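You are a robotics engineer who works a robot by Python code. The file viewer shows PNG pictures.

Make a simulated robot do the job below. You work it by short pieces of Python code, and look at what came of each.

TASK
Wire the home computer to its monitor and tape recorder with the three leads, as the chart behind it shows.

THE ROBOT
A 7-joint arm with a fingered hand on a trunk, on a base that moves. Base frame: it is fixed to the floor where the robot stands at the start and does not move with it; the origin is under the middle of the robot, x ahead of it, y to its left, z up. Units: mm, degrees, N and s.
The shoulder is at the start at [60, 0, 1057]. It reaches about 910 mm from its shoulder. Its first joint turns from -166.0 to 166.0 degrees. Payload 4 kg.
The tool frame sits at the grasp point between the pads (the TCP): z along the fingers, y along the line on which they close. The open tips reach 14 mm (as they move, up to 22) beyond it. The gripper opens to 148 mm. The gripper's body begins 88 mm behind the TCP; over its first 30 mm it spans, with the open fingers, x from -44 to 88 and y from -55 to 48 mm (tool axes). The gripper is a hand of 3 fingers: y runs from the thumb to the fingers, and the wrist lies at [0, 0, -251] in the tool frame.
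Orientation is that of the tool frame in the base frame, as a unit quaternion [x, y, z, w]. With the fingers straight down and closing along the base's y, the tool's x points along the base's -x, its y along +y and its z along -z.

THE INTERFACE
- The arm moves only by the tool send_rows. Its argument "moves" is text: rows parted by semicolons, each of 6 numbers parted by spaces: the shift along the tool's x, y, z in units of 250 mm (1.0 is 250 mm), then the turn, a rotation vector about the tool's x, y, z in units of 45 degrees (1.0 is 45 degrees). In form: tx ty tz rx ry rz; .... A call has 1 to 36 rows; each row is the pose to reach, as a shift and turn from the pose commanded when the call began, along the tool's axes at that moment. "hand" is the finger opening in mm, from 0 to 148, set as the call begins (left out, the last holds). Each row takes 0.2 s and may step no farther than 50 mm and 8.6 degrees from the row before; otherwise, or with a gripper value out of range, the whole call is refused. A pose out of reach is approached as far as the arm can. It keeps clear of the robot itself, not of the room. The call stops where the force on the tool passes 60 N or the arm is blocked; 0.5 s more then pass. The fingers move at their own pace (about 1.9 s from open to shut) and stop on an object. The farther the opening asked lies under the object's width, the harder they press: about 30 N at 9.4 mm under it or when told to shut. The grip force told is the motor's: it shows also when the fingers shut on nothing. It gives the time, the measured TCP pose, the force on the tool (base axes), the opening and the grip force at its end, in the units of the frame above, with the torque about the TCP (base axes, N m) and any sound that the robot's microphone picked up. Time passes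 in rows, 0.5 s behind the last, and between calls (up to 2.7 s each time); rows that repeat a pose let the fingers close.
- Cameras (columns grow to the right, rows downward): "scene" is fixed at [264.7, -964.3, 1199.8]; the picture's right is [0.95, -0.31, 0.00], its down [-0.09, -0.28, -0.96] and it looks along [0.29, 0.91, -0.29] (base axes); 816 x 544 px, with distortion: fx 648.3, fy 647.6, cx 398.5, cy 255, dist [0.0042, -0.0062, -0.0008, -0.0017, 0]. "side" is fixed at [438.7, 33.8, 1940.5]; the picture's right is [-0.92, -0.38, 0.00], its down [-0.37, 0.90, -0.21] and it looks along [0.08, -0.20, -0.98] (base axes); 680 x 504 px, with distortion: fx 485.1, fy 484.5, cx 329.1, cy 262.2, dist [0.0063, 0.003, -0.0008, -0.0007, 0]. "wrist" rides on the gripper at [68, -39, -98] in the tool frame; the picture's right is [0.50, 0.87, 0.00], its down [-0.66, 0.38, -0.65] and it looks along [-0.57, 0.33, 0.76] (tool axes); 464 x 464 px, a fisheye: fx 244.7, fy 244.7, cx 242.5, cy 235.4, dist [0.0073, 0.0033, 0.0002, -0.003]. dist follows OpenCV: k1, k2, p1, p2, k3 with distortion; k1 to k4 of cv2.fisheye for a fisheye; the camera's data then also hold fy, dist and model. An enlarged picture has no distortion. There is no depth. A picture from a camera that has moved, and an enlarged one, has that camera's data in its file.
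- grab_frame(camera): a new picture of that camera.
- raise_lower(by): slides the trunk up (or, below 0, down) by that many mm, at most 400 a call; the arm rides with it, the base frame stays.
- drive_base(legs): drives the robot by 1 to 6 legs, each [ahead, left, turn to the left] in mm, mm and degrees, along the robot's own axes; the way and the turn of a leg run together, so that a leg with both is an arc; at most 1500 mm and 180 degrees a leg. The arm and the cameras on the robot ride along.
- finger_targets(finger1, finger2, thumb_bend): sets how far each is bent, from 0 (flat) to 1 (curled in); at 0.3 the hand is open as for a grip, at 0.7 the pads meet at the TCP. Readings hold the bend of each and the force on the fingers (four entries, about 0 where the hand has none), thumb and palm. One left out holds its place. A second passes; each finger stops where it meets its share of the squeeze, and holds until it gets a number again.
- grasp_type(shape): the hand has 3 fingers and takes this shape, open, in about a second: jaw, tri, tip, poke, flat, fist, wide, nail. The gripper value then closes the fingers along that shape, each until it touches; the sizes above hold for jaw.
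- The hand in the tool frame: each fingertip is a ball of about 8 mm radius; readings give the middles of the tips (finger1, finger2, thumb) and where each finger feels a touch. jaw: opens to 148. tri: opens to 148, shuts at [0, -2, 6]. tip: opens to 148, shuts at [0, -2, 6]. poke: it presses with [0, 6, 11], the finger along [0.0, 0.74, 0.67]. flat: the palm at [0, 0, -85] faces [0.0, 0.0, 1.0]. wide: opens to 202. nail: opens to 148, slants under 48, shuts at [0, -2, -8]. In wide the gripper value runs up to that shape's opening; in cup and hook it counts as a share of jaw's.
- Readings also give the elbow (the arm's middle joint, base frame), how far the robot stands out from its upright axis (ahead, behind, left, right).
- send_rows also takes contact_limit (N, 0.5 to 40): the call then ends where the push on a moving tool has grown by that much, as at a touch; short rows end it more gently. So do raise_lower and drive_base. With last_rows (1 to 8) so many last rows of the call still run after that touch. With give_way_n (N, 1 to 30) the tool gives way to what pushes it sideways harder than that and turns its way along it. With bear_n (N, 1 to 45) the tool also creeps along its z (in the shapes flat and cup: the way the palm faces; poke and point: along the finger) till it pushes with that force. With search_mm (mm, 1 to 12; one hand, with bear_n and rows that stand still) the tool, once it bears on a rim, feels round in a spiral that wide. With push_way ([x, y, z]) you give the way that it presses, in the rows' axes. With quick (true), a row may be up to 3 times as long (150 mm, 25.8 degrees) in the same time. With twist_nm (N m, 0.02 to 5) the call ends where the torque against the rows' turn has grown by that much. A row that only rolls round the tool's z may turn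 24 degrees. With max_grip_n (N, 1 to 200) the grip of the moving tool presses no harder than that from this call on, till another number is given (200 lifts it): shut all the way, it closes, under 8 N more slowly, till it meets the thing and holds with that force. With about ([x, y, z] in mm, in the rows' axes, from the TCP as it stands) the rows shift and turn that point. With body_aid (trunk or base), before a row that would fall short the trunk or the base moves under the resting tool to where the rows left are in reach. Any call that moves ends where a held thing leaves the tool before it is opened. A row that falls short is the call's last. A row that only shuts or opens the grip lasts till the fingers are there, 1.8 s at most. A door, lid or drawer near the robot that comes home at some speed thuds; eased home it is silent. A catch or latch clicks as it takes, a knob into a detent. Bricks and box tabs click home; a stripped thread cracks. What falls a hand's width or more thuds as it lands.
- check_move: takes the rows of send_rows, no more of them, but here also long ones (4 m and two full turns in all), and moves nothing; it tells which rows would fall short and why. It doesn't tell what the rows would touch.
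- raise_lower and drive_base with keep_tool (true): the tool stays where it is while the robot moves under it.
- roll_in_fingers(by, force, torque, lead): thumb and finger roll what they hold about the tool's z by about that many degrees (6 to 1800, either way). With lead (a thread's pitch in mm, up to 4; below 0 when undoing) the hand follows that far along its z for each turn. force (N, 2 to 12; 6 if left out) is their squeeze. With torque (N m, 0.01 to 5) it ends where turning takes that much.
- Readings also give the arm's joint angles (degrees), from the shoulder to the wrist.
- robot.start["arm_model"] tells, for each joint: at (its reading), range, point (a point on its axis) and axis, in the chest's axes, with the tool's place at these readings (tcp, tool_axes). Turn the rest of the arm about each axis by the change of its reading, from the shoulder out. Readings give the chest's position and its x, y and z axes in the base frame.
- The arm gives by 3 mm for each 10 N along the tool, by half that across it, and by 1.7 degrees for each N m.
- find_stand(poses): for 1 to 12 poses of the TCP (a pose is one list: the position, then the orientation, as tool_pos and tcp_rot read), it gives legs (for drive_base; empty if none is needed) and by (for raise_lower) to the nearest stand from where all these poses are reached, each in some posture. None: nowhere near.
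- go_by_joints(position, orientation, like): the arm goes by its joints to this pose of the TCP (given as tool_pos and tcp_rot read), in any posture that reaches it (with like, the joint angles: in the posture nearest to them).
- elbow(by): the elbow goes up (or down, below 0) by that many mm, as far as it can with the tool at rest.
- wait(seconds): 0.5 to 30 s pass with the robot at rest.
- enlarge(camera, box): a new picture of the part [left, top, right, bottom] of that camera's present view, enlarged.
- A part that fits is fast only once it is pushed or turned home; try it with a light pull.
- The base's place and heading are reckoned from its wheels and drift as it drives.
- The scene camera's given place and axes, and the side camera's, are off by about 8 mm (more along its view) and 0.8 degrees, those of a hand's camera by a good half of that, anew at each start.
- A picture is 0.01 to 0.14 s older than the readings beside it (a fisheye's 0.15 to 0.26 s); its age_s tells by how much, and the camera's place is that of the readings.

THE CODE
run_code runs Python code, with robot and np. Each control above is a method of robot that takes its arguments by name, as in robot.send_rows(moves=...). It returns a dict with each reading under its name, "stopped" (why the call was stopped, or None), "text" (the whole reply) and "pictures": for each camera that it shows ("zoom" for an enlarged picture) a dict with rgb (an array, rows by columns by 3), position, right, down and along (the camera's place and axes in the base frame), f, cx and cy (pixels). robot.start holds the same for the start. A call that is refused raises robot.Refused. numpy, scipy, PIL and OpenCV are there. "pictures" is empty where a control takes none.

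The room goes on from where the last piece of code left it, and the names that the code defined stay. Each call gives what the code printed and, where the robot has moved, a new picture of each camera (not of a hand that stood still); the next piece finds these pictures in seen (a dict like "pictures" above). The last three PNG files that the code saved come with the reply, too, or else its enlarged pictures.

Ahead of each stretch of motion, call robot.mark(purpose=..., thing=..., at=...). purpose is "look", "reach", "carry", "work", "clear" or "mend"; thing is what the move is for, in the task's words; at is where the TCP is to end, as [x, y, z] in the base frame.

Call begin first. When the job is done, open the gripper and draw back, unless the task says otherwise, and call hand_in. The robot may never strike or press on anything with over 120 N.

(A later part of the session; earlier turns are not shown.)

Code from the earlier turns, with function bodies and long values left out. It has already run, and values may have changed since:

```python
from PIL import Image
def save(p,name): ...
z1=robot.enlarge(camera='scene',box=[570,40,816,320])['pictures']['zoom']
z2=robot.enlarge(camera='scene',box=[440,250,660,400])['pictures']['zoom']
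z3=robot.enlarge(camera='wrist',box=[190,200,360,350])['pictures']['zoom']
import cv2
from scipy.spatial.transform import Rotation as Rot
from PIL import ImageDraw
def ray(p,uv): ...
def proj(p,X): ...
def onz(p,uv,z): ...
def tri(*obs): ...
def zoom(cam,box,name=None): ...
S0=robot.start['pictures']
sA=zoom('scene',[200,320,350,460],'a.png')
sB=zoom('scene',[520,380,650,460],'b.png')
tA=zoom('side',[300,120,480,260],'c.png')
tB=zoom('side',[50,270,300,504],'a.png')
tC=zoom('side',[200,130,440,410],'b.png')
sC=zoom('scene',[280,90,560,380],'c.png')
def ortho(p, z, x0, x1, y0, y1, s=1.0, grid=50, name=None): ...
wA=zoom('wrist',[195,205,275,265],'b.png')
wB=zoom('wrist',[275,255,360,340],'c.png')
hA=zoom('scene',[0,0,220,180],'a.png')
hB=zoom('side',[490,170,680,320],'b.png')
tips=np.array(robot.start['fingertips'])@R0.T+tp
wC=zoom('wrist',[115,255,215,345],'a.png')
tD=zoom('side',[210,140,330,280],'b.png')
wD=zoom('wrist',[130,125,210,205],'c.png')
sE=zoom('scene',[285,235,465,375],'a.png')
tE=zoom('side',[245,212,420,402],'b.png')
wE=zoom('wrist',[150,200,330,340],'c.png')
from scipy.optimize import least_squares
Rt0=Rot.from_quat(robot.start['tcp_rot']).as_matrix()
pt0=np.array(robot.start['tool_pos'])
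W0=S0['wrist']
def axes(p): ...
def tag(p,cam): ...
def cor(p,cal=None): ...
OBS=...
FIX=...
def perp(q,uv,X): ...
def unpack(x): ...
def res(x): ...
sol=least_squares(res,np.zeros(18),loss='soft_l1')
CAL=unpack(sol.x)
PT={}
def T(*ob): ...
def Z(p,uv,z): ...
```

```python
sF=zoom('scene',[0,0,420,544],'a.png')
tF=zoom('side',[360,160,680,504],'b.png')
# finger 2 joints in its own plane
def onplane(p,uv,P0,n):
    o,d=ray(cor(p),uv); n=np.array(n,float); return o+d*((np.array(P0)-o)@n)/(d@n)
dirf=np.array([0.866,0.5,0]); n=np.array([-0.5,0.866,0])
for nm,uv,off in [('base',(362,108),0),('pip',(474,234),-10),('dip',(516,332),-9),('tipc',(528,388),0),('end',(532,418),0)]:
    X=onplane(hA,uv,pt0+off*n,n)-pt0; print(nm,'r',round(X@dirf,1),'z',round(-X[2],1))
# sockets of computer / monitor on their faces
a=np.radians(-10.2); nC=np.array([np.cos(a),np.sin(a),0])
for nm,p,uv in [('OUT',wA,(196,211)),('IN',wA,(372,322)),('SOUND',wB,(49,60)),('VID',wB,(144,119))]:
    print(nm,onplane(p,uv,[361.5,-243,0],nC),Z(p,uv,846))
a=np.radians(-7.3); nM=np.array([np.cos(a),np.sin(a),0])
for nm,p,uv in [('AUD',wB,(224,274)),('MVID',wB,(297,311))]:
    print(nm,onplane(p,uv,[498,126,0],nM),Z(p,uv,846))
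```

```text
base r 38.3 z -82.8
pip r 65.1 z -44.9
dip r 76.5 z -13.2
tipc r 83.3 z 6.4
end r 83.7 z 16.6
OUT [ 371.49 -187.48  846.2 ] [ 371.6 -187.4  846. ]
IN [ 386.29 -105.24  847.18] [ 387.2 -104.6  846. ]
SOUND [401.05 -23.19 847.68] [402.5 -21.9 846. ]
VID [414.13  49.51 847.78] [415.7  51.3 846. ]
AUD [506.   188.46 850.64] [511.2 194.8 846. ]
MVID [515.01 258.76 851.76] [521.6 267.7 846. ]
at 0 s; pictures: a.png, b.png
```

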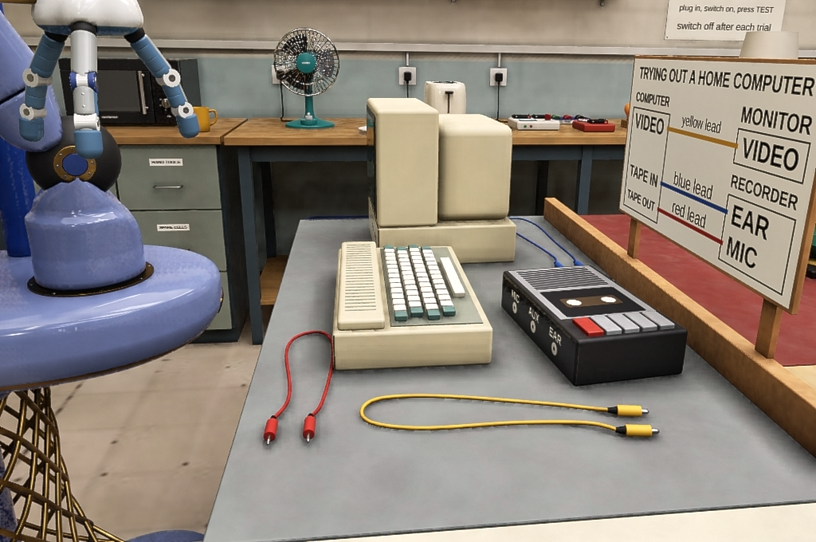

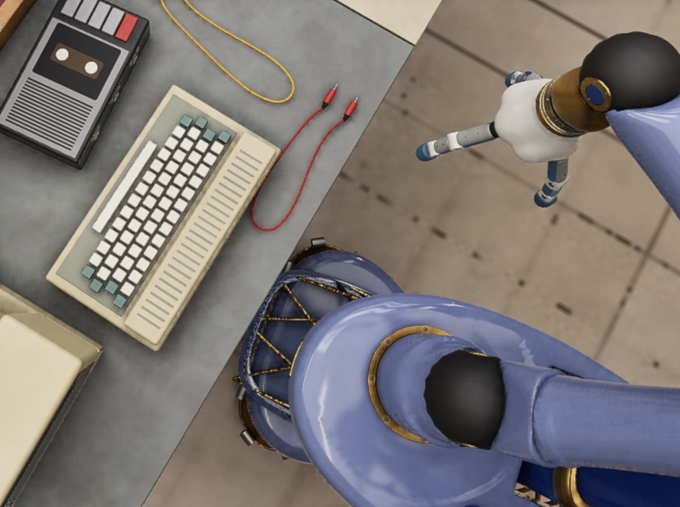

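```python
UP=np.array([0,0,1.])
def fdir(az): a=np.radians(az); return np.array([np.cos(a),np.sin(a),0.])
E={'f1':np.array([0.8660254,0.5,0]),'f2':np.array([-0.8660254,0.5,0]),'th':np.array([0,-1.,0])}
def hand_R(az,tilt,e=E['f2'],roll=0):
    # e: tool direction that points (tilted up) toward the plug's pin
    f=fdir(az);t=np.radians(tilt)
    z=np.sin(t)*f-np.cos(t)*UP; a=np.cos(t)*f+np.sin(t)*UP
    B=np.stack([a,np.cross(z,a),z],1); ez=np.array([0,0,1.]); A=np.stack([e,np.cross(ez,e),ez],1)
    R=B@A.T
    return Rot.from_rotvec(np.radians(roll)*f).as_matrix()@R
LAST=dict(robot.start)
CMD=[np.array(LAST['tool_pos'],float),Rot.from_quat(LAST['tcp_rot']).as_matrix()]
def meas(r=None):
    r=LAST if r is None else r
    return np.array(r['tool_pos'],float),Rot.from_quat(r['tcp_rot']).as_matrix()
def rows_from(poses,base=None):
    p0,R0=CMD if base is None else base
    out=[]
    for p,R in poses:
        t=R0.T@(p-p0)/250; w=np.degrees(Rot.from_matrix(R0.T@R).as_rotvec())/45
        out.append(' '.join('%.5f'%v for v in list(t)+list(w)))
    return '; '.join(out)
from scipy.spatial.transform import Slerp
from scipy.interpolate import PchipInterpolator
def path(wps,vmax=40,wmax=7.5,base=None,ease=True):
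    # smooth path through waypoints [(p,R),...]
    P=[tuple(CMD) if base is None else base]+list(wps)
    d=[max(np.linalg.norm(P[i+1][0]-P[i][0])/vmax,np.degrees(Rot.from_matrix(P[i][1].T@P[i+1][1]).magnitude())/wmax,1e-3) for i in range(len(P)-1)]
    s=np.concatenate([[0],np.cumsum(d)])
    pp=PchipInterpolator(s,np.array([p for p,_ in P])) if len(P)>2 else (lambda u:np.array([P[0][0]+(P[1][0]-P[0][0])*x/s[-1] for x in u]))
    sl=Slerp(s,Rot.from_matrix([R for _,R in P]))
    u=np.linspace(0,s[-1],600); X=pp(u); Q=sl(u)
    c=np.maximum(np.linalg.norm(np.diff(X,axis=0),axis=1)/vmax,np.degrees((Q[:-1].inv()*Q[1:]).magnitude())/wmax)
    c=np.concatenate([[0],np.cumsum(c)]); L=c[-1]
    n=max(1,int(np.ceil(L)))
    w=np.ones(n)
    if ease and n>=3: w=np.concatenate([[0.4],np.ones(n-1),[0.6,0.25]]); 
    cc=np.cumsum(w)/w.sum()*L
    uu=np.clip(np.interp(cc,c,u),0,s[-1])
    return list(zip(pp(uu),sl(uu).as_matrix()))
def show(r,keys=('t','tool_pos','force','torque','grasp_force','bend','finger forces','fingertips','joint angles','elbow','chest position')):
    if r.get('stopped'): print('STOPPED',r['stopped'])
    print(' | '.join('%s %s'%(k,r.get(k)) for k in keys))
    std=('t','tool_pos','tcp_rot','force','torque','gripper_width','grasp_force','shape','bend','finger forces','fingertips','joint angles','elbow','trunk travel left (down, up)','robot x, y, heading','stands out','chest position','chest axes')
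    for l in r['text'].split('\n'):
        if l.split(':')[0] not in std: print('   ',l)
LOG=[]
def upd(r):
    global LAST
    LAST=r; LOG.append({k:v for k,v in r.items() if k!='pictures'}); return r
def send(poses,quiet=False,**kw):
    global CMD
    r=upd(robot.send_rows(moves=rows_from(poses),**kw))
    if r.get('stopped') or any(k in kw for k in('bear_n','give_way_n','search_mm')): CMD=list(meas(r))
    else: CMD=[np.array(poses[-1][0]),np.array(poses[-1][1])]
    if not quiet:
        show(r); p,R=meas(r); print('   meas-cmd',p-poses[-1][0],np.degrees(Rot.from_matrix(R@poses[-1][1].T).as_rotvec()))
    return r
def check(poses):
    r=robot.check_move(moves=rows_from(poses)); print(r['text']); return r
PIN=-8.1*E['f2']+np.array([0,0,8.])   # pinch middle in the tool frame (first guess)
def pose_for(G,az,tilt,e=E['f2'],pin=None,roll=0):
    R=hand_R(az,tilt,e,roll); return np.array(G,float)-R@(PIN if pin is None else pin),R
GR=np.array([318.,-365.6,830])
hov=pose_for(GR+[0,0,70],-100,20)
pa=path([hov]); print(len(pa)); check(pa)
check([hov,pose_for(GR,-100,20),pose_for([420,-280,950],-50,20),pose_for([605,-163,930],-3,20),pose_for([621,-164,848],-3,20),pose_for([500,-163,950],-3,20),pose_for([340,-182,848],-10,20)])
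```

```text
20
every row is in reach
fingertips at the last pose, as now bent (base frame): [[392.0, -348.0, 891.0], [302.0, -449.0, 933.0], [252.0, -323.0, 891.0]]
every row is in reach
fingertips at the last pose, as now bent (base frame): [[320.0, -107.0, 839.0], [421.0, -197.0, 881.0], [295.0, -247.0, 839.0]]
at 0 s; pictures: scene, wrist, side
```

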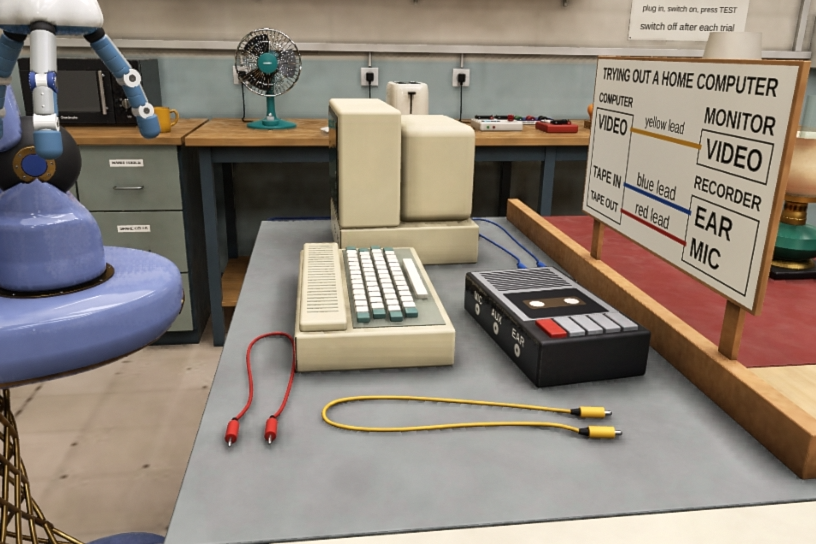

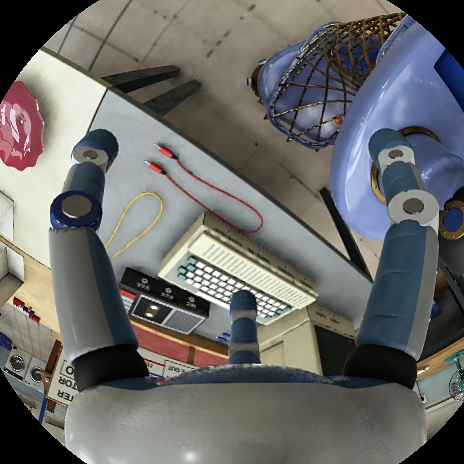

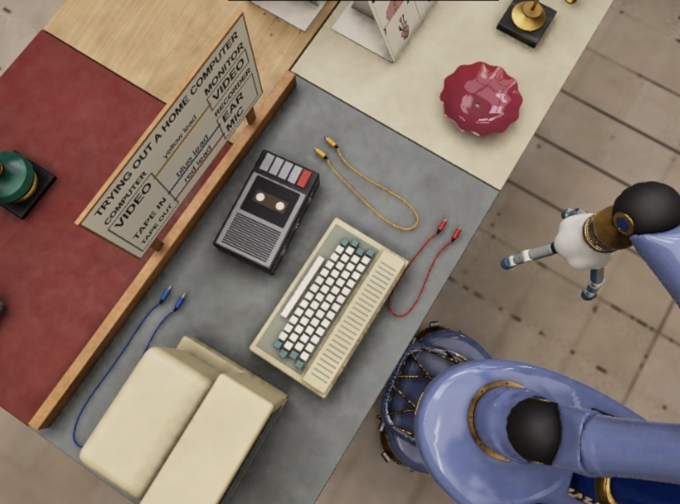

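```python
robot.mark(purpose='reach',thing='red lead, first plug',at=[float(v) for v in pose_for(GR,-100,20)[0]])
r=upd(robot.grasp_type(shape='wide')); show(r)
r=upd(robot.finger_targets(finger1=0.62,thumb_bend=0.62)); show(r)
ft=np.array(r['fingertips'])
if np.hypot(*ft[0,:2])<35 and np.hypot(*ft[2,:2])<35:
    r=send(pa)
```

```text
t 0.9 | tool_pos [150.7, -282.3, 1125.2] | force [-0.7, -1.3, 0.1] | torque [0.0, 0.02, 0.03] | grasp_force 0.1 | bend [0.05, 0.05, 0.0] | finger forces [0.0, 0.0, 0.1, 0.1, 0.1, 0.1] | fingertips [[95.5, 55.2, -12.6], [-95.2, 55.2, -11.1], [-0.5, -108.7, -13.0]] | joint angles [-10.9, -30.6, -56.9, 110.6, -25.3, 87.5, -130.8] | elbow [-88.5, -60.7, 1355.7] | chest position [0.1, -0.4, 1056.9]
t 2.2 | tool_pos [150.7, -282.3, 1125.2] | force [0.1, -0.1, -0.1] | torque [-0.01, -0.03, -0.01] | grasp_force 0.1 | bend [0.52, 0.04, 0.32] | finger forces [0.0, 0.0, 0.1, 0.1, 0.0, 0.0] | fingertips [[34.0, 19.2, 11.9], [-96.6, 55.5, -11.3], [0.2, -46.7, 13.7]] | joint angles [-10.9, -30.6, -56.9, 110.6, -25.3, 87.5, -130.8] | elbow [-88.5, -60.7, 1355.7] | chest position [0.1, -0.4, 1056.9]
    mean force: [0.25, 0.17, -0.07]
at 2 s; pictures: scene, wrist, side
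```

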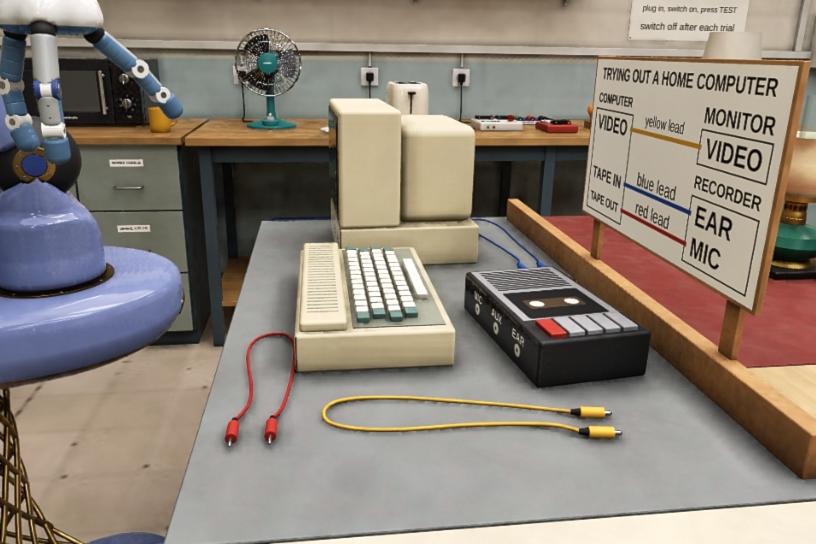

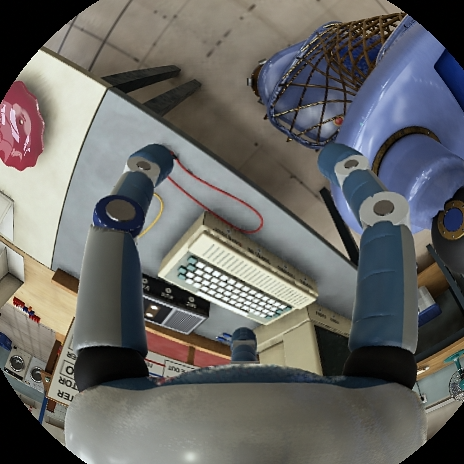

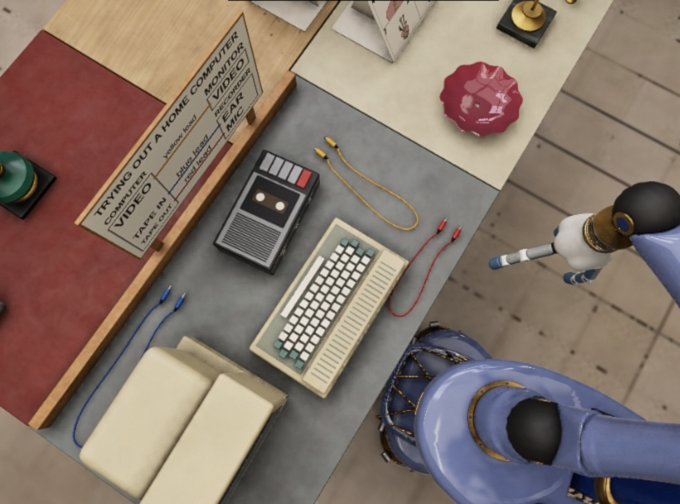

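```python
r=send(pa)
print(r['text'])
```

```text
t 6.6 | tool_pos [315.1, -370.7, 910.1] | force [0.9, 0.1, 0.7] | torque [0.02, -0.01, -0.03] | grasp_force 0.1 | bend [0.62, 0.04, 0.62] | finger forces [0.0, 0.0, 0.1, 0.1, 0.0, 0.0] | fingertips [[20.3, 11.5, 5.9], [-96.6, 55.5, -11.3], [0.0, -22.4, 6.0]] | joint angles [-1.4, 33.3, -59.8, 117.7, 25.5, 32.6, -30.3] | elbow [261.8, -25.2, 1328.0] | chest position [0.5, -0.4, 1057.1]
    joints allow a turn about the tool's z of: [240.0, -200.0]
   meas-cmd [-2.05 -0.3  -0.19] [ 0.2  -0.16 -0.28]
t: 6.6
tool_pos: [315.1, -370.7, 910.1]
tcp_rot: [0.894, 0.414, -0.098, 0.141]
force: [0.9, 0.1, 0.7]
torque: [0.02, -0.01, -0.03]
gripper_width: 25.2
grasp_force: 0.1
shape: fingers
bend: [0.62, 0.04, 0.62]
finger forces: [0.0, 0.0, 0.1, 0.1, 0.0, 0.0]
fingertips: [[20.3, 11.5, 5.9], [-96.6, 55.5, -11.3], [0.0, -22.4, 6.0]]
joint angles: [-1.4, 33.3, -59.8, 117.7, 25.5, 32.6, -30.3]
elbow: [261.8, -25.2, 1328.0]
joints allow a turn about the tool's z of: [240.0, -200.0]
trunk travel left (down, up): [-492.0, 98.0]
robot x, y, heading: [0.7, 0.9, -0.1]
stands out: [381.0, 285.0, 312.0, 481.0]
chest position: [0.5, -0.4, 1057.1]
chest axes: [[1.0, 0.0, -0.0003], [0.0, 1.0, 0.0], [0.0003, 0.0, 1.0]]
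at 7 s; pictures: scene, wrist, side
```

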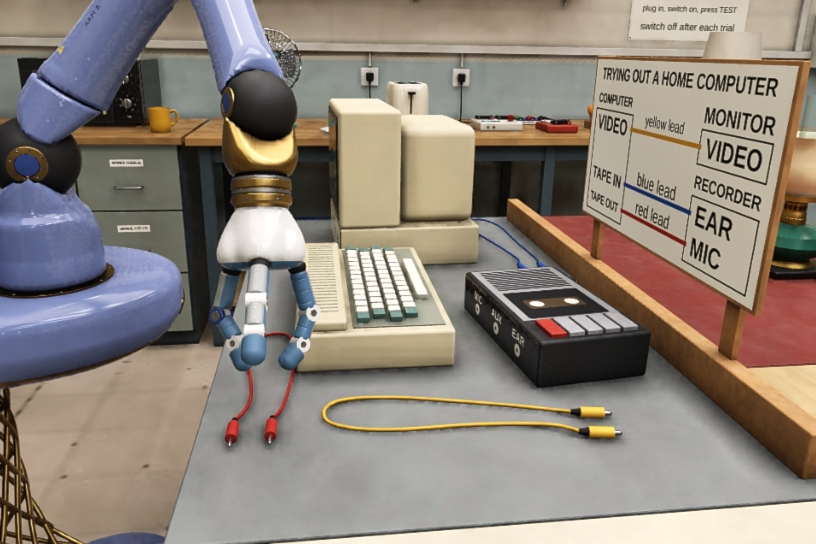

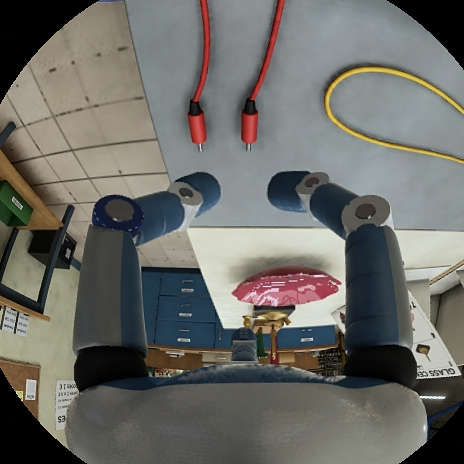

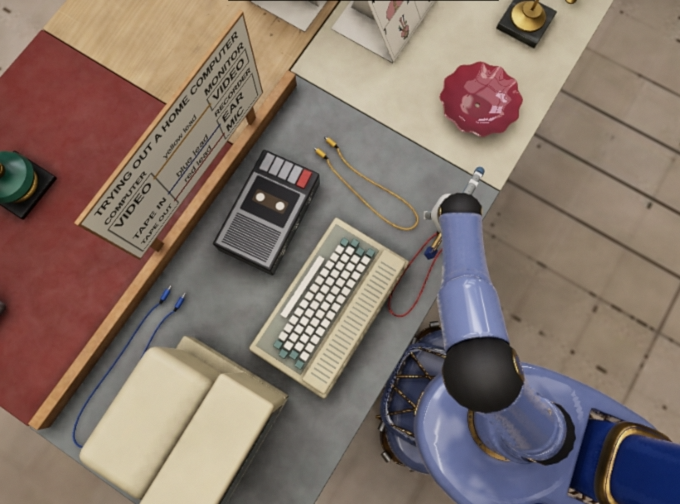

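```python
def Zm(cam,box,name=None):
    z=tag(zoom(cam,box,name),cam); z['tool']=meas(); return z
def mark_pts(p,pts,name,r=3,col=(0,255,0)):
    im=Image.fromarray(np.asarray(p['rgb']).astype(np.uint8)); d=ImageDraw.Draw(im)
    for u,v in proj(cor(p),pts): d.line([(u-r,v),(u+r,v)],fill=col); d.line([(u,v-r),(u,v+r)],fill=col)
    im.save(name)
def tipsW(r=None):
    r=LAST if r is None else r
    p,R=meas(r); return np.array(r['fingertips'])@R.T+p
s1=Zm('scene',[190,290,350,450]); w1=Zm('wrist',[165,85,335,235])
mark_pts(s1,tipsW(),'a.png',6); mark_pts(w1,np.vstack([tipsW(),PT['rLtip'],PT['rRtip']]),'b.png',6)
p,R=meas(); print('cam in tool',R.T@(w1['position']-p), np.degrees(Rot.from_matrix((R.T@axes(w1))@(Rt0.T@axes(W0)).T).as_rotvec()))
print(w1['position'],LAST['tcp_rot'])
```

```text
cam in tool [ 67.97 -38.92 -97.65] [-0.11 -0.07 -0.09]
[ 334.3 -265.7  975.5] [0.894, 0.414, -0.098, 0.141]
at 7 s; pictures: a.png, b.png
```

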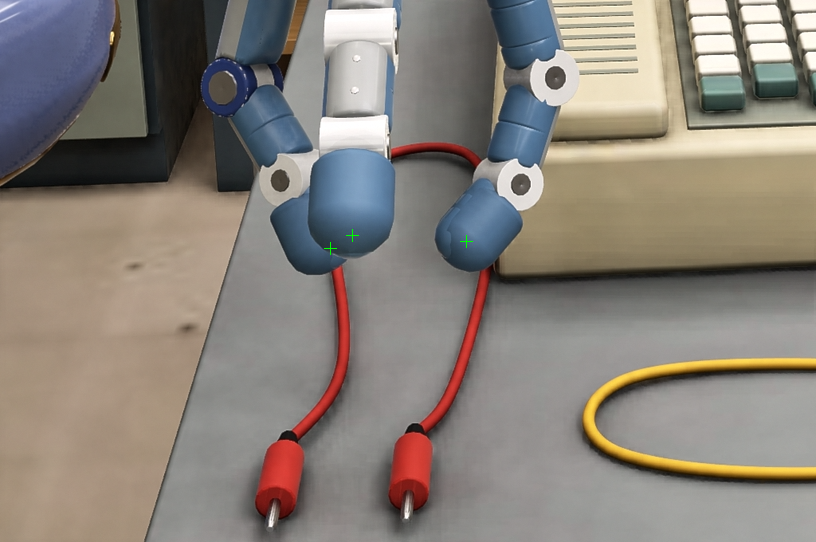

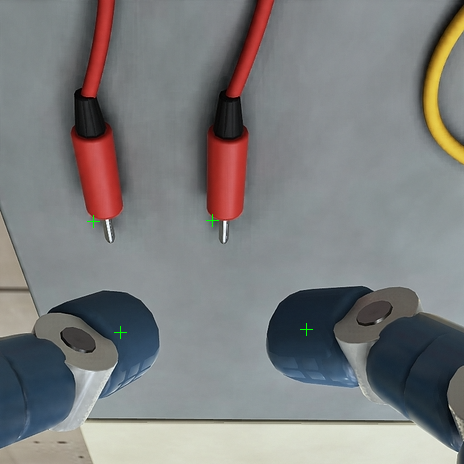

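```python
# pose ids for wrist pictures (each robot pose has its own small reading error)
for p in (z3,wA,wB,wC,wD,wE,W0): p['pid']=0
w1['pid']=1
OFF={}
def cor(p,cal=None,off=None):
    cal=CAL if cal is None else cal; off=OFF if off is None else off
    c=cal[p['cam']]; A=axes(p)
    A2=A@Rot.from_rotvec(np.radians(c[3:])).as_matrix()
    q=dict(p); q['position']=np.array(p['position'])+A@c[:3]
    o=off.get(p.get('pid')) if p['cam']=='wrist' else None
    if o is not None:
        q['position']=q['position']+o[:3]; A2=Rot.from_rotvec(np.radians(o[3:])).as_matrix()@A2
    q['right'],q['down'],q['along']=A2.T
    return q
OBS['rLtip']+=[(w1,(110,242)),(s1,(271,527))]; OBS['rRtip']+=[(w1,(224,242)),(s1,(406,518))]
OBS['rLrear']=[(tA,(563,441)),(wD,(290,222)),(w1,(87,95))]
OBS['rRrear']=[(tA,(511,411)),(wD,(238,303)),(w1,(231,96))]
def camTool(p):  # tool pose implied by a wrist picture's data
    A=axes(p); R=A@MOUNT_R.T; return np.array(p['position'])-R@MOUNT_P,R
MOUNT_P=np.array([67.8,-39.1,-98.]); MOUNT_R=Rt0.T@axes(W0)
ft0=np.array(robot.start['fingertips']); ft1=np.array(LAST['fingertips'])
# fingertip sightings: (picture, pixel, tip in tool frame, wrist picture of that pose)
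FIXT=[(hA,(221,448),ft0[2],W0),(hA,(528,388),ft0[1],W0),(hA,(50,398),ft0[0],W0),(hB,(92,315),ft0[1],W0),(hB,(371,419),ft0[0],W0),(hB,(298,150),ft0[2],W0),
     (W0,(391.5,150),ft0[0],W0),(W0,(95,151.5),ft0[2],W0),(W0,(243,302.5),ft0[1],W0),
     (w1,(314,336),ft1[0],w1),(w1,(114,338),ft1[2],w1),(s1,(468,239),ft1[0],w1),(s1,(319,243),ft1[2],w1),(s1,(351,222),ft1[1],w1)]
def bundle(verbose=True):
    global CAL,OFF,PT
    pids=sorted({p['pid'] for ob in OBS.values() for p,_ in ob if p['cam']=='wrist'}|{w['pid'] for *_,w in FIXT})
    keys=list(OBS)
    # camera-frame rays, computed once
    def cray(p,uv):
        o,d=ray(p,uv); M=np.stack([p['right'],p['down'],p['along']],1); v=np.linalg.solve(M,d); return v/np.linalg.norm(v)
    pre={k:[(p,axes(p),cray(p,uv)) for p,uv in OBS[k]] for k in keys}
    preF=[(p,axes(p),cray(p,uv),t,w,camTool(w)) for p,uv,t,w in FIXT]
    def un(x): return unpack(x),{k:x[18+6*i:24+6*i] for i,k in enumerate(pids)}
    def res(x,out=None):
        cal,off=un(x); Rc={k:Rot.from_rotvec(np.radians(v[3:])).as_matrix() for k,v in cal.items()}
        Ro={k:Rot.from_rotvec(np.radians(v[3:])).as_matrix() for k,v in off.items()}
        def rr(p,A,v):
            o=p['position']+A@cal[p['cam']][:3]; d=A@Rc[p['cam']]@v
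            if p['cam']=='wrist': o=o+off[p['pid']][:3]; d=Ro[p['pid']]@d
            return o,d
        r=[]
        for k in keys:
            rs=[rr(*a) for a in pre[k]]; Ms=[np.eye(3)-np.outer(d,d) for o,d in rs]
            X=np.linalg.solve(sum(Ms),sum(M@o for M,(o,d) in zip(Ms,rs)))
            e=[M@(X-o) for M,(o,d) in zip(Ms,rs)]
            if out is not None: out[k]=(X,np.array([np.linalg.norm(v) for v in e]))
            for v in e: r+=list(v/0.4)
        for p,A,v,t,w,(tp_,tR) in preF:
            o,d=rr(p,A,v); X=w['position']+off[w['pid']][:3]+Ro[w['pid']]@(tp_+tR@t-w['position']); u=X-o; e=u-d*(u@d); r+=list(e/1.5)
            if out is not None: out.setdefault('_F',[]).append(np.linalg.norm(e))
        r+=list(x[:3]/6)+list(x[3:6]/0.6)+list(x[6:9]/6)+list(x[9:12]/0.6)+list(x[12:15]/3)+list(x[15:18]/0.35)
        for k in pids: r+=list(off[k][:3]/PSIG.get(k,1.0))+list(off[k][3:]/0.15)
        return np.array(r)
    x0=np.concatenate([CAL['scene'],CAL['side'],CAL['wrist']]+[OFF.get(k,np.zeros(6)) for k in pids])
    sol=least_squares(res,x0,loss='soft_l1',f_scale=2.0); CAL,OFF=un(sol.x); out={}; res(sol.x,out)
    for k in keys: PT[k]=out[k][0]
    print(CAL,OFF,round(sol.cost,1))
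    if verbose:
        for k in keys: print(k,*out[k])
        print(np.array(out['_F']))
PSIG={}
bundle()
print('true cam in tool',MOUNT_P+MOUNT_R@CAL['wrist'][:3])
```

```text
{'scene': array([-3.18,  0.18, -0.3 , -0.59, -0.17, -1.16]), 'side': array([14.  ,  7.54,  3.76,  0.41, -0.79,  0.48]), 'wrist': array([-1.99,  4.28,  1.6 ,  0.11, -0.03,  0.25])} {0: array([ 1.74, -0.89, -0.  , -0.01, -0.01, -0.23]), 1: array([-1.06,  0.81,  0.14,  0.01,  0.08,  0.05])} 93.0
reelA [ 680.37 -259.52  885.67] [0.36 0.16 0.25]
reelB [ 730.94 -262.47  885.76] [0.32 0.14 0.4 ]
MIC [ 637.21 -170.2   847.57] [0.35 0.23 0.44]
AUX [ 633.48 -239.28  847.52] [0.4  0.1  0.44]
EAR [ 629.2  -308.65  847.89] [0.41 0.41 0.25]
rLtip [ 275.21 -390.86  827.86] [0.3  0.34 0.46 0.37 0.05]
rRtip [ 313.24 -397.59  828.41] [0.16 0.13 0.61 0.46 0.11]
k4n [ 512.73 -236.54  885.4 ] [0.84 0.32 0.99]
k3n [ 490.76 -241.76  884.44] [1.53 0.8  1.9 ]
k2n [ 471.76 -228.16  885.09] [0.75 0.39 0.87]
k1n [ 449.7  -234.66  884.59] [1.21 0.55 1.49]
k1f [502.36  50.54 885.38] [0.57 0.23 0.67]
s1b [ 383.16 -215.14  888.65] [0.76 0.45 0.88]
s1f [ 420.92 -222.85  888.64] [0.65 0.7  0.92]
sNb [434.81  63.51 889.18] [0.69 0.73 0.4 ]
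sNf [472.77  57.74 888.92] [0.84 1.13 0.39]
yFtip [ 674.57 -444.91  830.15] [0.17 0.17]
yNtip [ 661.93 -480.97  830.14] [0.06 0.06]
rLrear [ 284.12 -343.41  827.76] [0.67 0.42 0.77]
rRrear [ 321.82 -349.55  829.56] [0.21 0.28 0.4 ]
[1.7  1.19 1.56 0.91 1.92 0.99 1.86 4.4  3.23 0.94 3.43 2.63 1.66 1.26]
true cam in tool [ 63.09 -38.68 -99.59]
at 7 s; pictures: none, as the robot has not moved
```

```python
PSIG={0:2.0,1:1.5}
bundle(False)
for k in ('rLtip','rRtip','rLrear','rRrear','yFtip','MIC'): print(k,PT[k])
print('true cam in tool',MOUNT_P+MOUNT_R@CAL['wrist'][:3])
za=PT['rRtip'][2]
q=cor(w1)
print('f',w1['f'],'width',np.linalg.norm(onz(q,(207,170),za)-onz(q,(248,170),za)))
big=cv2.resize(np.asarray(w1['rgb'])[80:260,170:290],None,fx=4,fy=4,interpolation=cv2.INTER_CUBIC); save(big,'a.png')
for uv in [(224,243),(225,214),(228,133),(231,96)]: print(onz(q,uv,za))
AM=robot.start['arm_model']
def FK(qd,chest=None):
    M=np.eye(4); Ms=[]
    for i in range(7):
        a=np.array(AM['axis'][i]);a=a/np.linalg.norm(a);c=np.array(AM['point'][i])
        Rr=Rot.from_rotvec(a*np.radians(qd[i]-AM['at'][i])).as_matrix(); Tm=np.eye(4);Tm[:3,:3]=Rr;Tm[:3,3]=c-Rr@c
        M=M@Tm; Ms.append(M.copy())
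    ch=np.array([0,0,1057.]) if chest is None else np.array(chest)
    p=M[:3,:3]@np.array(AM['tcp'])+M[:3,3]+ch; R=M[:3,:3]@np.array(AM['tool_axes']).T
    el=Ms[2][:3,:3]@np.array(AM['point'][3])+Ms[2][:3,3]+ch
    return p,R,el
print(FK(LAST['joint angles'],LAST['chest position'])[0],LAST['tool_pos'],CMD[0],camTool(w1)[0])
```

```text
{'scene': array([-2.36,  0.69,  1.55, -0.56, -0.19, -1.06]), 'side': array([12.35,  4.51,  6.34,  0.28, -0.7 ,  0.46]), 'wrist': array([-1.81,  4.32,  1.94,  0.13,  0.01,  0.31])} {0: array([ 3.65, -1.91,  0.05,  0.02,  0.04, -0.2 ]), 1: array([-0.87,  0.93,  0.44, -0.  ,  0.07,  0.09])} 90.2
rLtip [ 276.01 -390.8   828.46]
rRtip [ 313.93 -397.53  828.95]
rLrear [ 284.89 -343.47  828.43]
rRrear [ 322.47 -349.59  830.16]
yFtip [ 674.33 -444.64  829.95]
MIC [ 637.11 -170.7   847.69]
true cam in tool [ 62.96 -38.4  -99.35]
f 555.5 width 12.103352352293763
[ 313.47 -397.71  828.95]
[ 315.58 -386.33  828.95]
[ 320.48 -360.18  828.95]
[ 322.74 -350.46  828.95]
[ 316.25 -371.37  910.36] [315.1, -370.7, 910.1] [ 317.15 -370.4   910.29] [ 315.54 -370.98  909.96]
at 7 s; pictures: a.png
```

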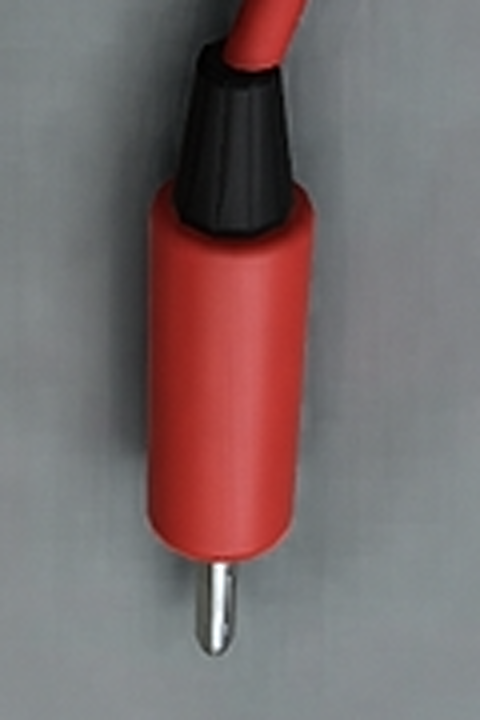

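```python
PIN=-8.1*E['f2']+np.array([0,0,6.])
def true_pose(w):
    p,R=camTool(w); o=OFF.get(w.get('pid'),np.zeros(6)); Ro=Rot.from_rotvec(np.radians(o[3:])).as_matrix()
    return w['position']+o[:3]+Ro@(p-w['position']),Ro@R
pT,RT=true_pose(w1); BIAS=CMD[0]-pT; print('bias',BIAS)
GR=np.array([318.6,-371.6,831.5])
p,R=pose_for(GR+[0,0,6],-100.6,20)
r=send(path([(p+BIAS,R)],vmax=25))
s2=Zm('scene',[215,365,325,465],'a.png'); w2=Zm('wrist',[185,125,305,245],'b.png'); w2['pid']=2
mark_pts(w2,np.vstack([tipsW(),PT['rLtip'],PT['rRtip'],PT['rRrear'],GR-[0,0,2.8]]),'b.png',6)
```

```text
bias [ 2.39 -0.32 -0.15]
t 8.1 | tool_pos [318.7, -378.1, 844.6] | force [0.3, -0.3, -0.6] | torque [0.01, -0.01, -0.01] | grasp_force 0.0 | bend [0.62, 0.04, 0.62] | finger forces [0.0, 0.0, 0.0, 0.0, 0.1, 0.0] | fingertips [[20.3, 11.5, 5.9], [-96.6, 55.5, -11.3], [0.0, -22.4, 6.0]] | joint angles [8.0, 39.9, -48.5, 117.6, 31.9, 24.4, -33.4] | elbow [286.5, -59.3, 1300.4] | chest position [0.2, -0.4, 1057.1]
    joints allow a turn about the tool's z of: [240.0, -220.0]
   meas-cmd [-1.27 -0.71 -1.16] [ 0.35 -0.05 -0.23]
at 8 s; pictures: scene, wrist, side, a.png, b.png
```

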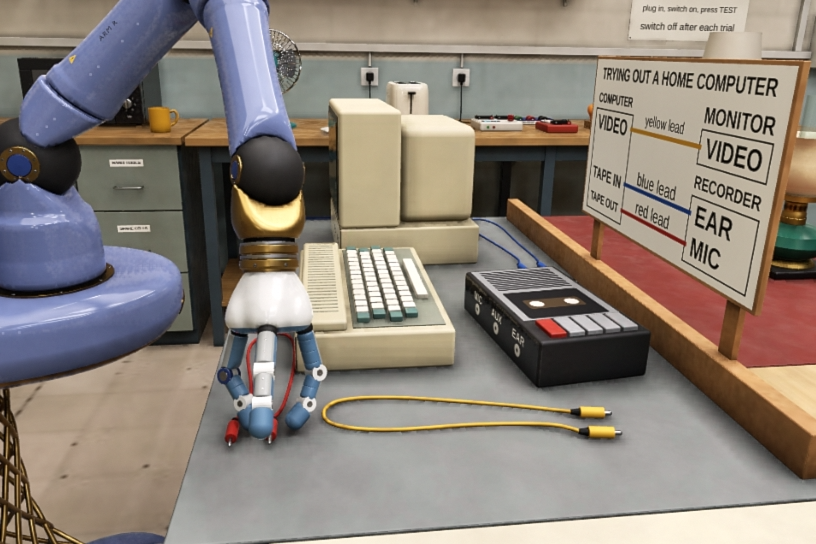

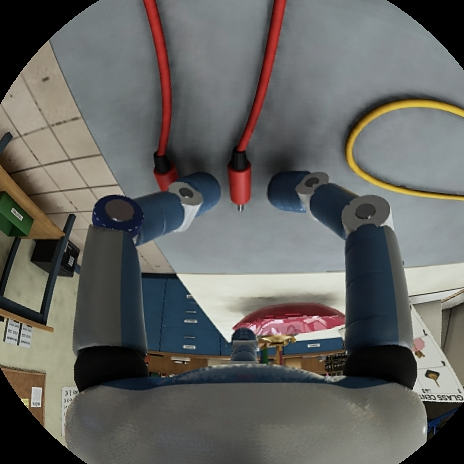

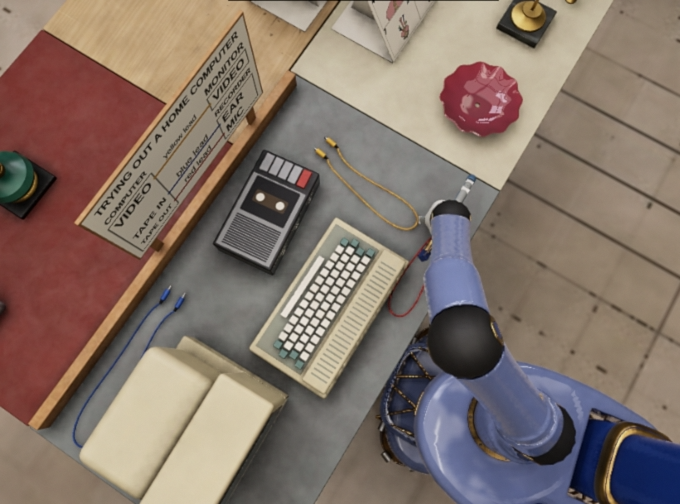

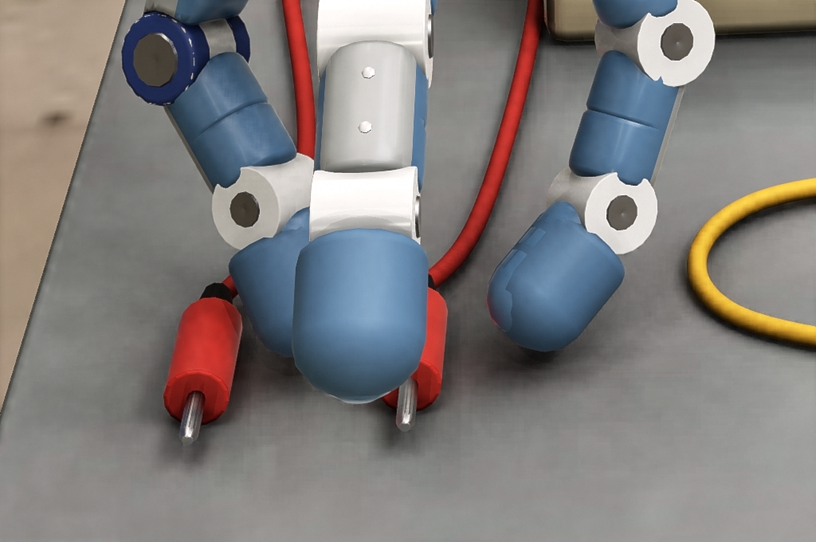

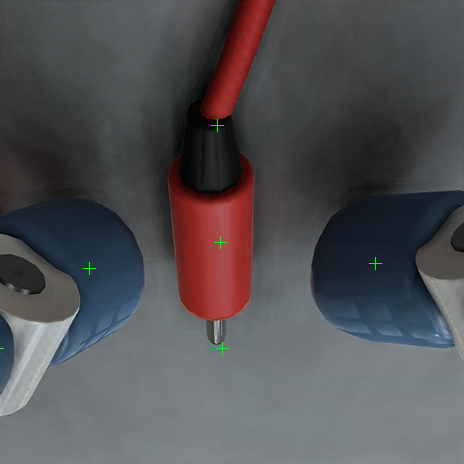

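```python
f=fdir(-100.6); left=np.cross(UP,f)
p0=CMD[0].copy(); R=CMD[1]
sh=-2.2*left-0.7*f
print(sh)
poses=[(p0+sh-UP*2,R)]+[(p0+sh-UP*d,R) for d in (3.5,5,6,7,8,9,10)]
r=send(poses,contact_limit=2.5)
print(r['text'])
```

```text
[-2.03  1.09 -0.  ]
STOPPED stopped in row 6: the force on the tool changed by as much as was asked; the commanded pose now lies on the row's line, as far along as the tool got
t 9.8 | tool_pos [317.2, -377.5, 840.2] | force [0.4, 0.1, 2.2] | torque [0.03, 0.01, 0.0] | grasp_force 0.7 | bend [0.62, 0.04, 0.62] | finger forces [0.0, 0.0, 0.0, 0.1, 2.0, 0.0] | fingertips [[20.3, 11.5, 5.9], [-96.6, 55.5, -11.3], [0.0, -22.4, 6.0]] | joint angles [8.7, 40.0, -47.6, 118.2, 32.3, 23.3, -33.9] | elbow [291.0, -62.2, 1298.6] | chest position [0.2, -0.4, 1057.1]
    touch: [-, -, [4.8, -23.7, 15.0]]
    joints allow a turn about the tool's z of: [240.0, -220.0]
    stopped in row 6: the force on the tool changed by as much as was asked; the commanded pose now lies on the row's line, as far along as the tool got
   meas-cmd [-0.74 -1.21  4.44] [ 0.35 -0.05 -0.23]
t: 9.8
tool_pos: [317.2, -377.5, 840.2]
tcp_rot: [0.896, 0.41, -0.099, 0.139]
force: [0.4, 0.1, 2.2]
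torque: [0.03, 0.01, 0.0]
gripper_width: 24.2
grasp_force: 0.7
shape: fingers
bend: [0.62, 0.04, 0.62]
finger forces: [0.0, 0.0, 0.0, 0.1, 2.0, 0.0]
fingertips: [[20.3, 11.5, 5.9], [-96.6, 55.5, -11.3], [0.0, -22.4, 6.0]]
touch: [-, -, [4.8, -23.7, 15.0]]
joint angles: [8.7, 40.0, -47.6, 118.2, 32.3, 23.3, -33.9]
elbow: [291.0, -62.2, 1298.6]
joints allow a turn about the tool's z of: [240.0, -220.0]
trunk travel left (down, up): [-492.0, 98.0]
robot x, y, heading: [0.7, 0.9, -0.1]
stands out: [388.0, 285.0, 312.0, 489.0]
chest position: [0.2, -0.4, 1057.1]
chest axes: [[1.0, 0.0, 0.0], [0.0, 1.0, -0.0001], [0.0, 0.0001, 1.0]]
stopped in row 6: the force on the tool changed by as much as was asked; the commanded pose now lies on the row's line, as far along as the tool got
at 10 s; pictures: scene, wrist, side
```

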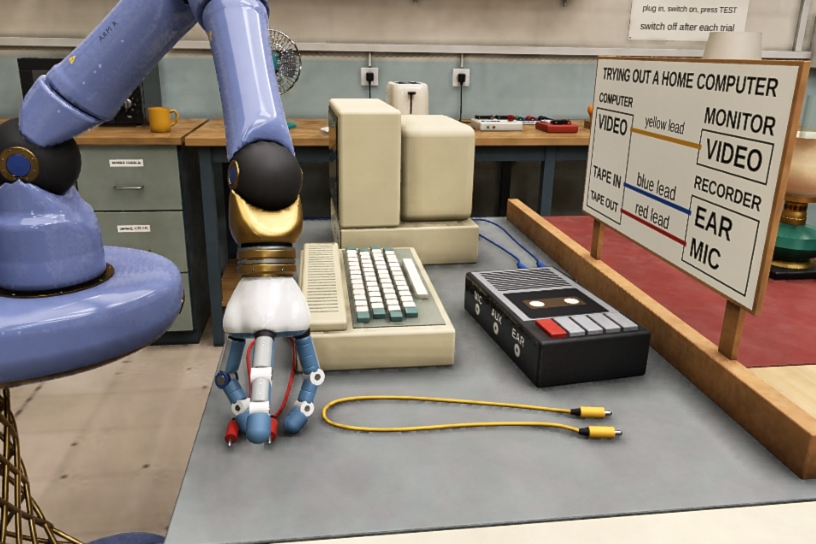

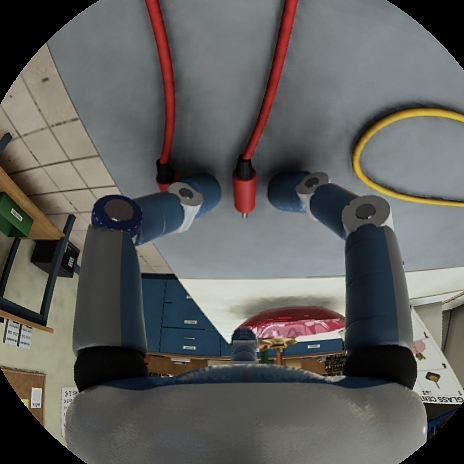

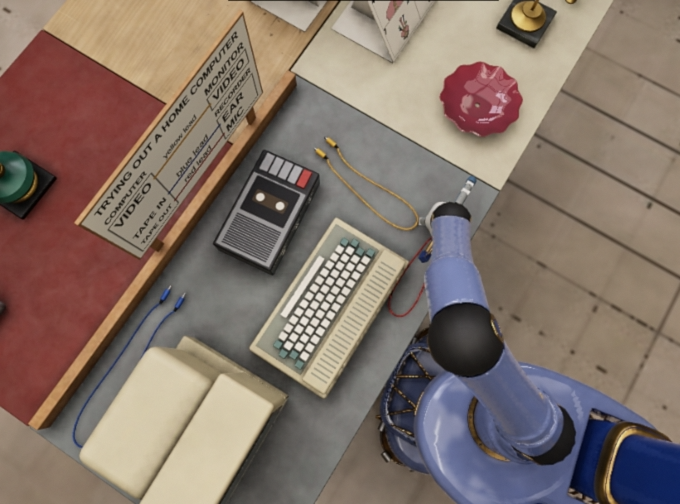

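```python
import re
def send(poses,quiet=False,**kw):
    global CMD
    c0=[CMD[0].copy(),CMD[1].copy()]; m0=meas()
    r=upd(robot.send_rows(moves=rows_from(poses),**kw)); p,R=meas(r)
    st=r.get('stopped') or ''
    m=re.search(r'row (\d+)',st)
    if m and "on the row's line" in st:
        n=int(m.group(1)); A=([tuple(c0)]+list(poses)); a,b=A[n-1],A[n]; d=b[0]-a[0]; L=d@d
        s=((p+BIAS-a[0])@d)/L if L>1e-6 else 1.0
        CMD=[a[0]+s*d,Slerp([0,1],Rot.from_matrix([a[1],b[1]]))(np.clip(s,0,1)).as_matrix()]
    elif st or any(k in kw for k in('bear_n','give_way_n','search_mm')): CMD=[p+BIAS,R]
    else: CMD=[np.array(poses[-1][0]),np.array(poses[-1][1])]
    if not quiet:
        show(r); print('   meas-cmd',p-CMD[0],np.degrees(Rot.from_matrix(R@CMD[1].T).as_rotvec()))
    return r
def show(r,keys=('t','tool_pos','force','torque','grasp_force','gripper_width','bend','finger forces','fingertips','joint angles','chest position')):
    print(' | '.join('%s %s'%(k,r.get(k)) for k in keys))
    std=('t','tool_pos','tcp_rot','force','torque','gripper_width','grasp_force','shape','bend','finger forces','fingertips','joint angles','elbow','trunk travel left (down, up)','robot x, y, heading','stands out','chest position','chest axes',"joints allow a turn about the tool's z of")
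    for l in r['text'].split('\n'):
        if l.split(':')[0] not in std: print('   ',l)
BIAS=np.array([1.3,0.7,0.5])
CMD=[np.array([*(p0+sh)[:2],840.5]),R]
r=upd(robot.finger_targets(finger1=0.72,thumb_bend=0.72)); show(r)
s3=Zm('scene',[215,365,325,465],'a.png'); w3=Zm('wrist',[185,125,305,245],'b.png'); w3['pid']=3
```

```text
t 11.0 | tool_pos [316.8, -378.0, 840.7] | force [0.5, 0.0, 2.1] | torque [0.02, 0.03, 0.04] | grasp_force 5.4 | gripper_width 5.2 | bend [0.69, 0.04, 0.7] | finger forces [5.2, 0.0, 0.0, 0.0, 5.5, 0.0] | fingertips [[5.7, 6.7, 6.5], [-96.6, 55.5, -11.3], [0.2, -13.1, 7.1]] | joint angles [8.9, 40.0, -47.6, 118.2, 32.3, 23.3, -34.0] | chest position [0.2, -0.3, 1057.1]
    mean force: [0.32, 0.39, 1.33]
    touch: [[5.1, 1.5, 10.6], -, [2.1, -7.9, 11.3]]
at 11 s; pictures: scene, wrist, side, a.png, b.png
```

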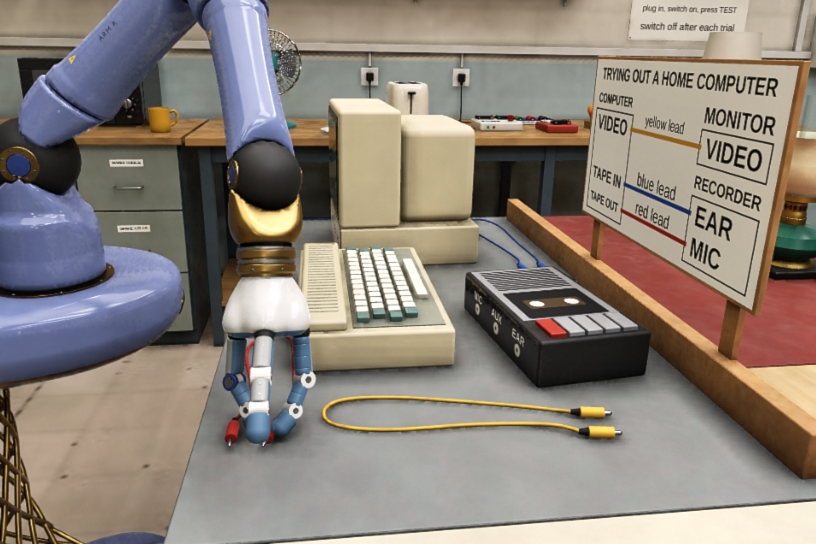

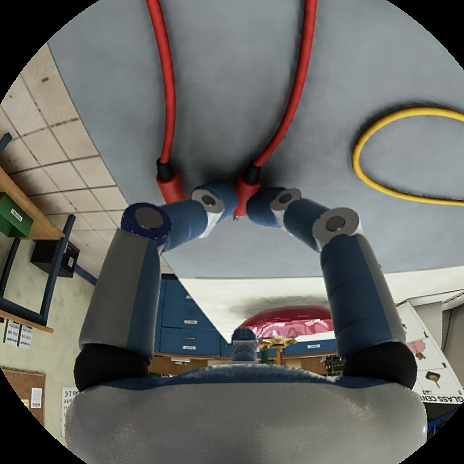

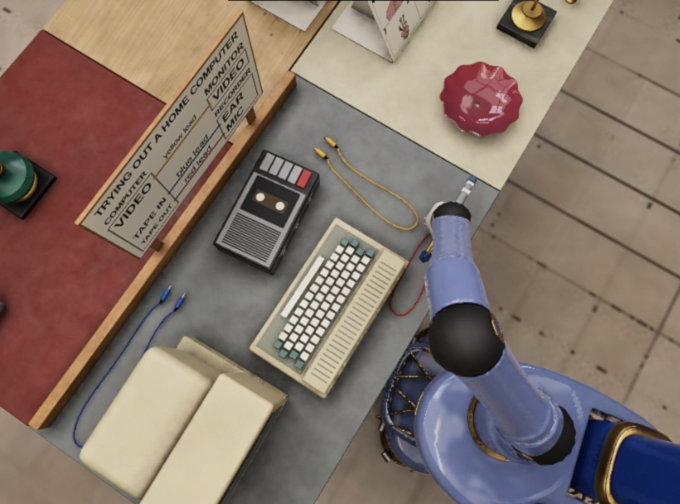

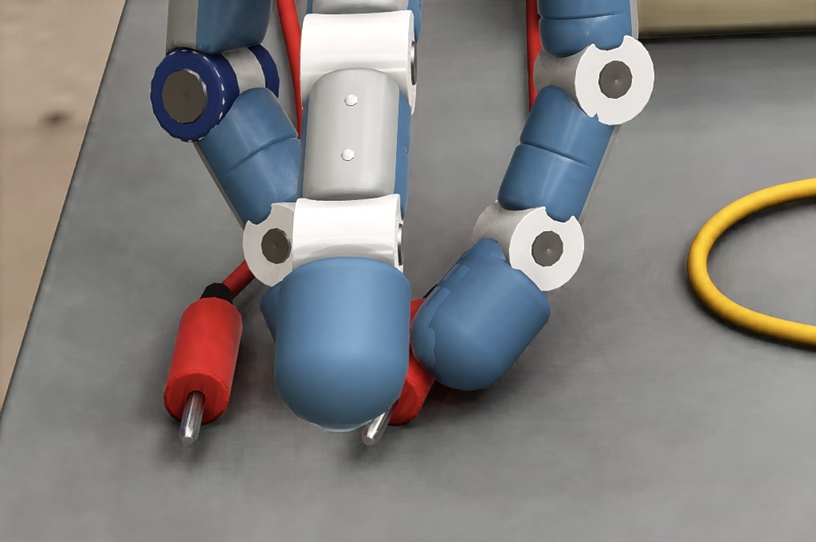

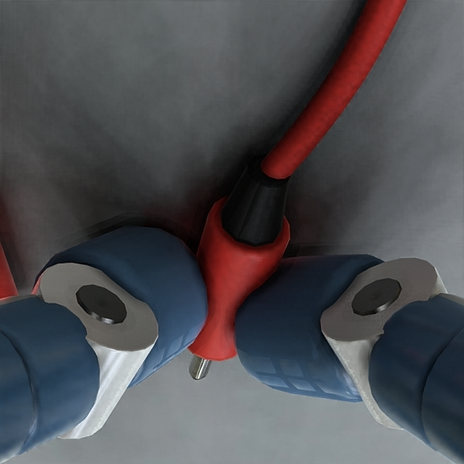

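```python
r=upd(robot.wait(seconds=0.5)); show(r)
g=robot.grab_frame(camera='wrist'); print(g['text'])
```

```text
t 11.5 | tool_pos [315.3, -379.4, 839.3] | force [0.4, 0.2, 1.4] | torque [0.03, -0.02, 0.03] | grasp_force 6.4 | gripper_width 5.2 | bend [0.69, 0.04, 0.7] | finger forces [5.3, 0.0, 0.0, 0.0, 5.6, 0.1] | fingertips [[5.7, 6.7, 6.5], [-96.6, 55.5, -11.3], [-0.3, -13.1, 8.1]] | joint angles [8.8, 40.0, -47.6, 118.2, 32.3, 23.3, -34.0] | chest position [0.2, -0.3, 1057.1]
    mean force: [0.25, 0.08, 1.39]
    touch: [[6.1, 2.1, 11.0], -, [1.9, -7.7, 10.9]]
taken
at 12 s; pictures: scene, wrist, side
```

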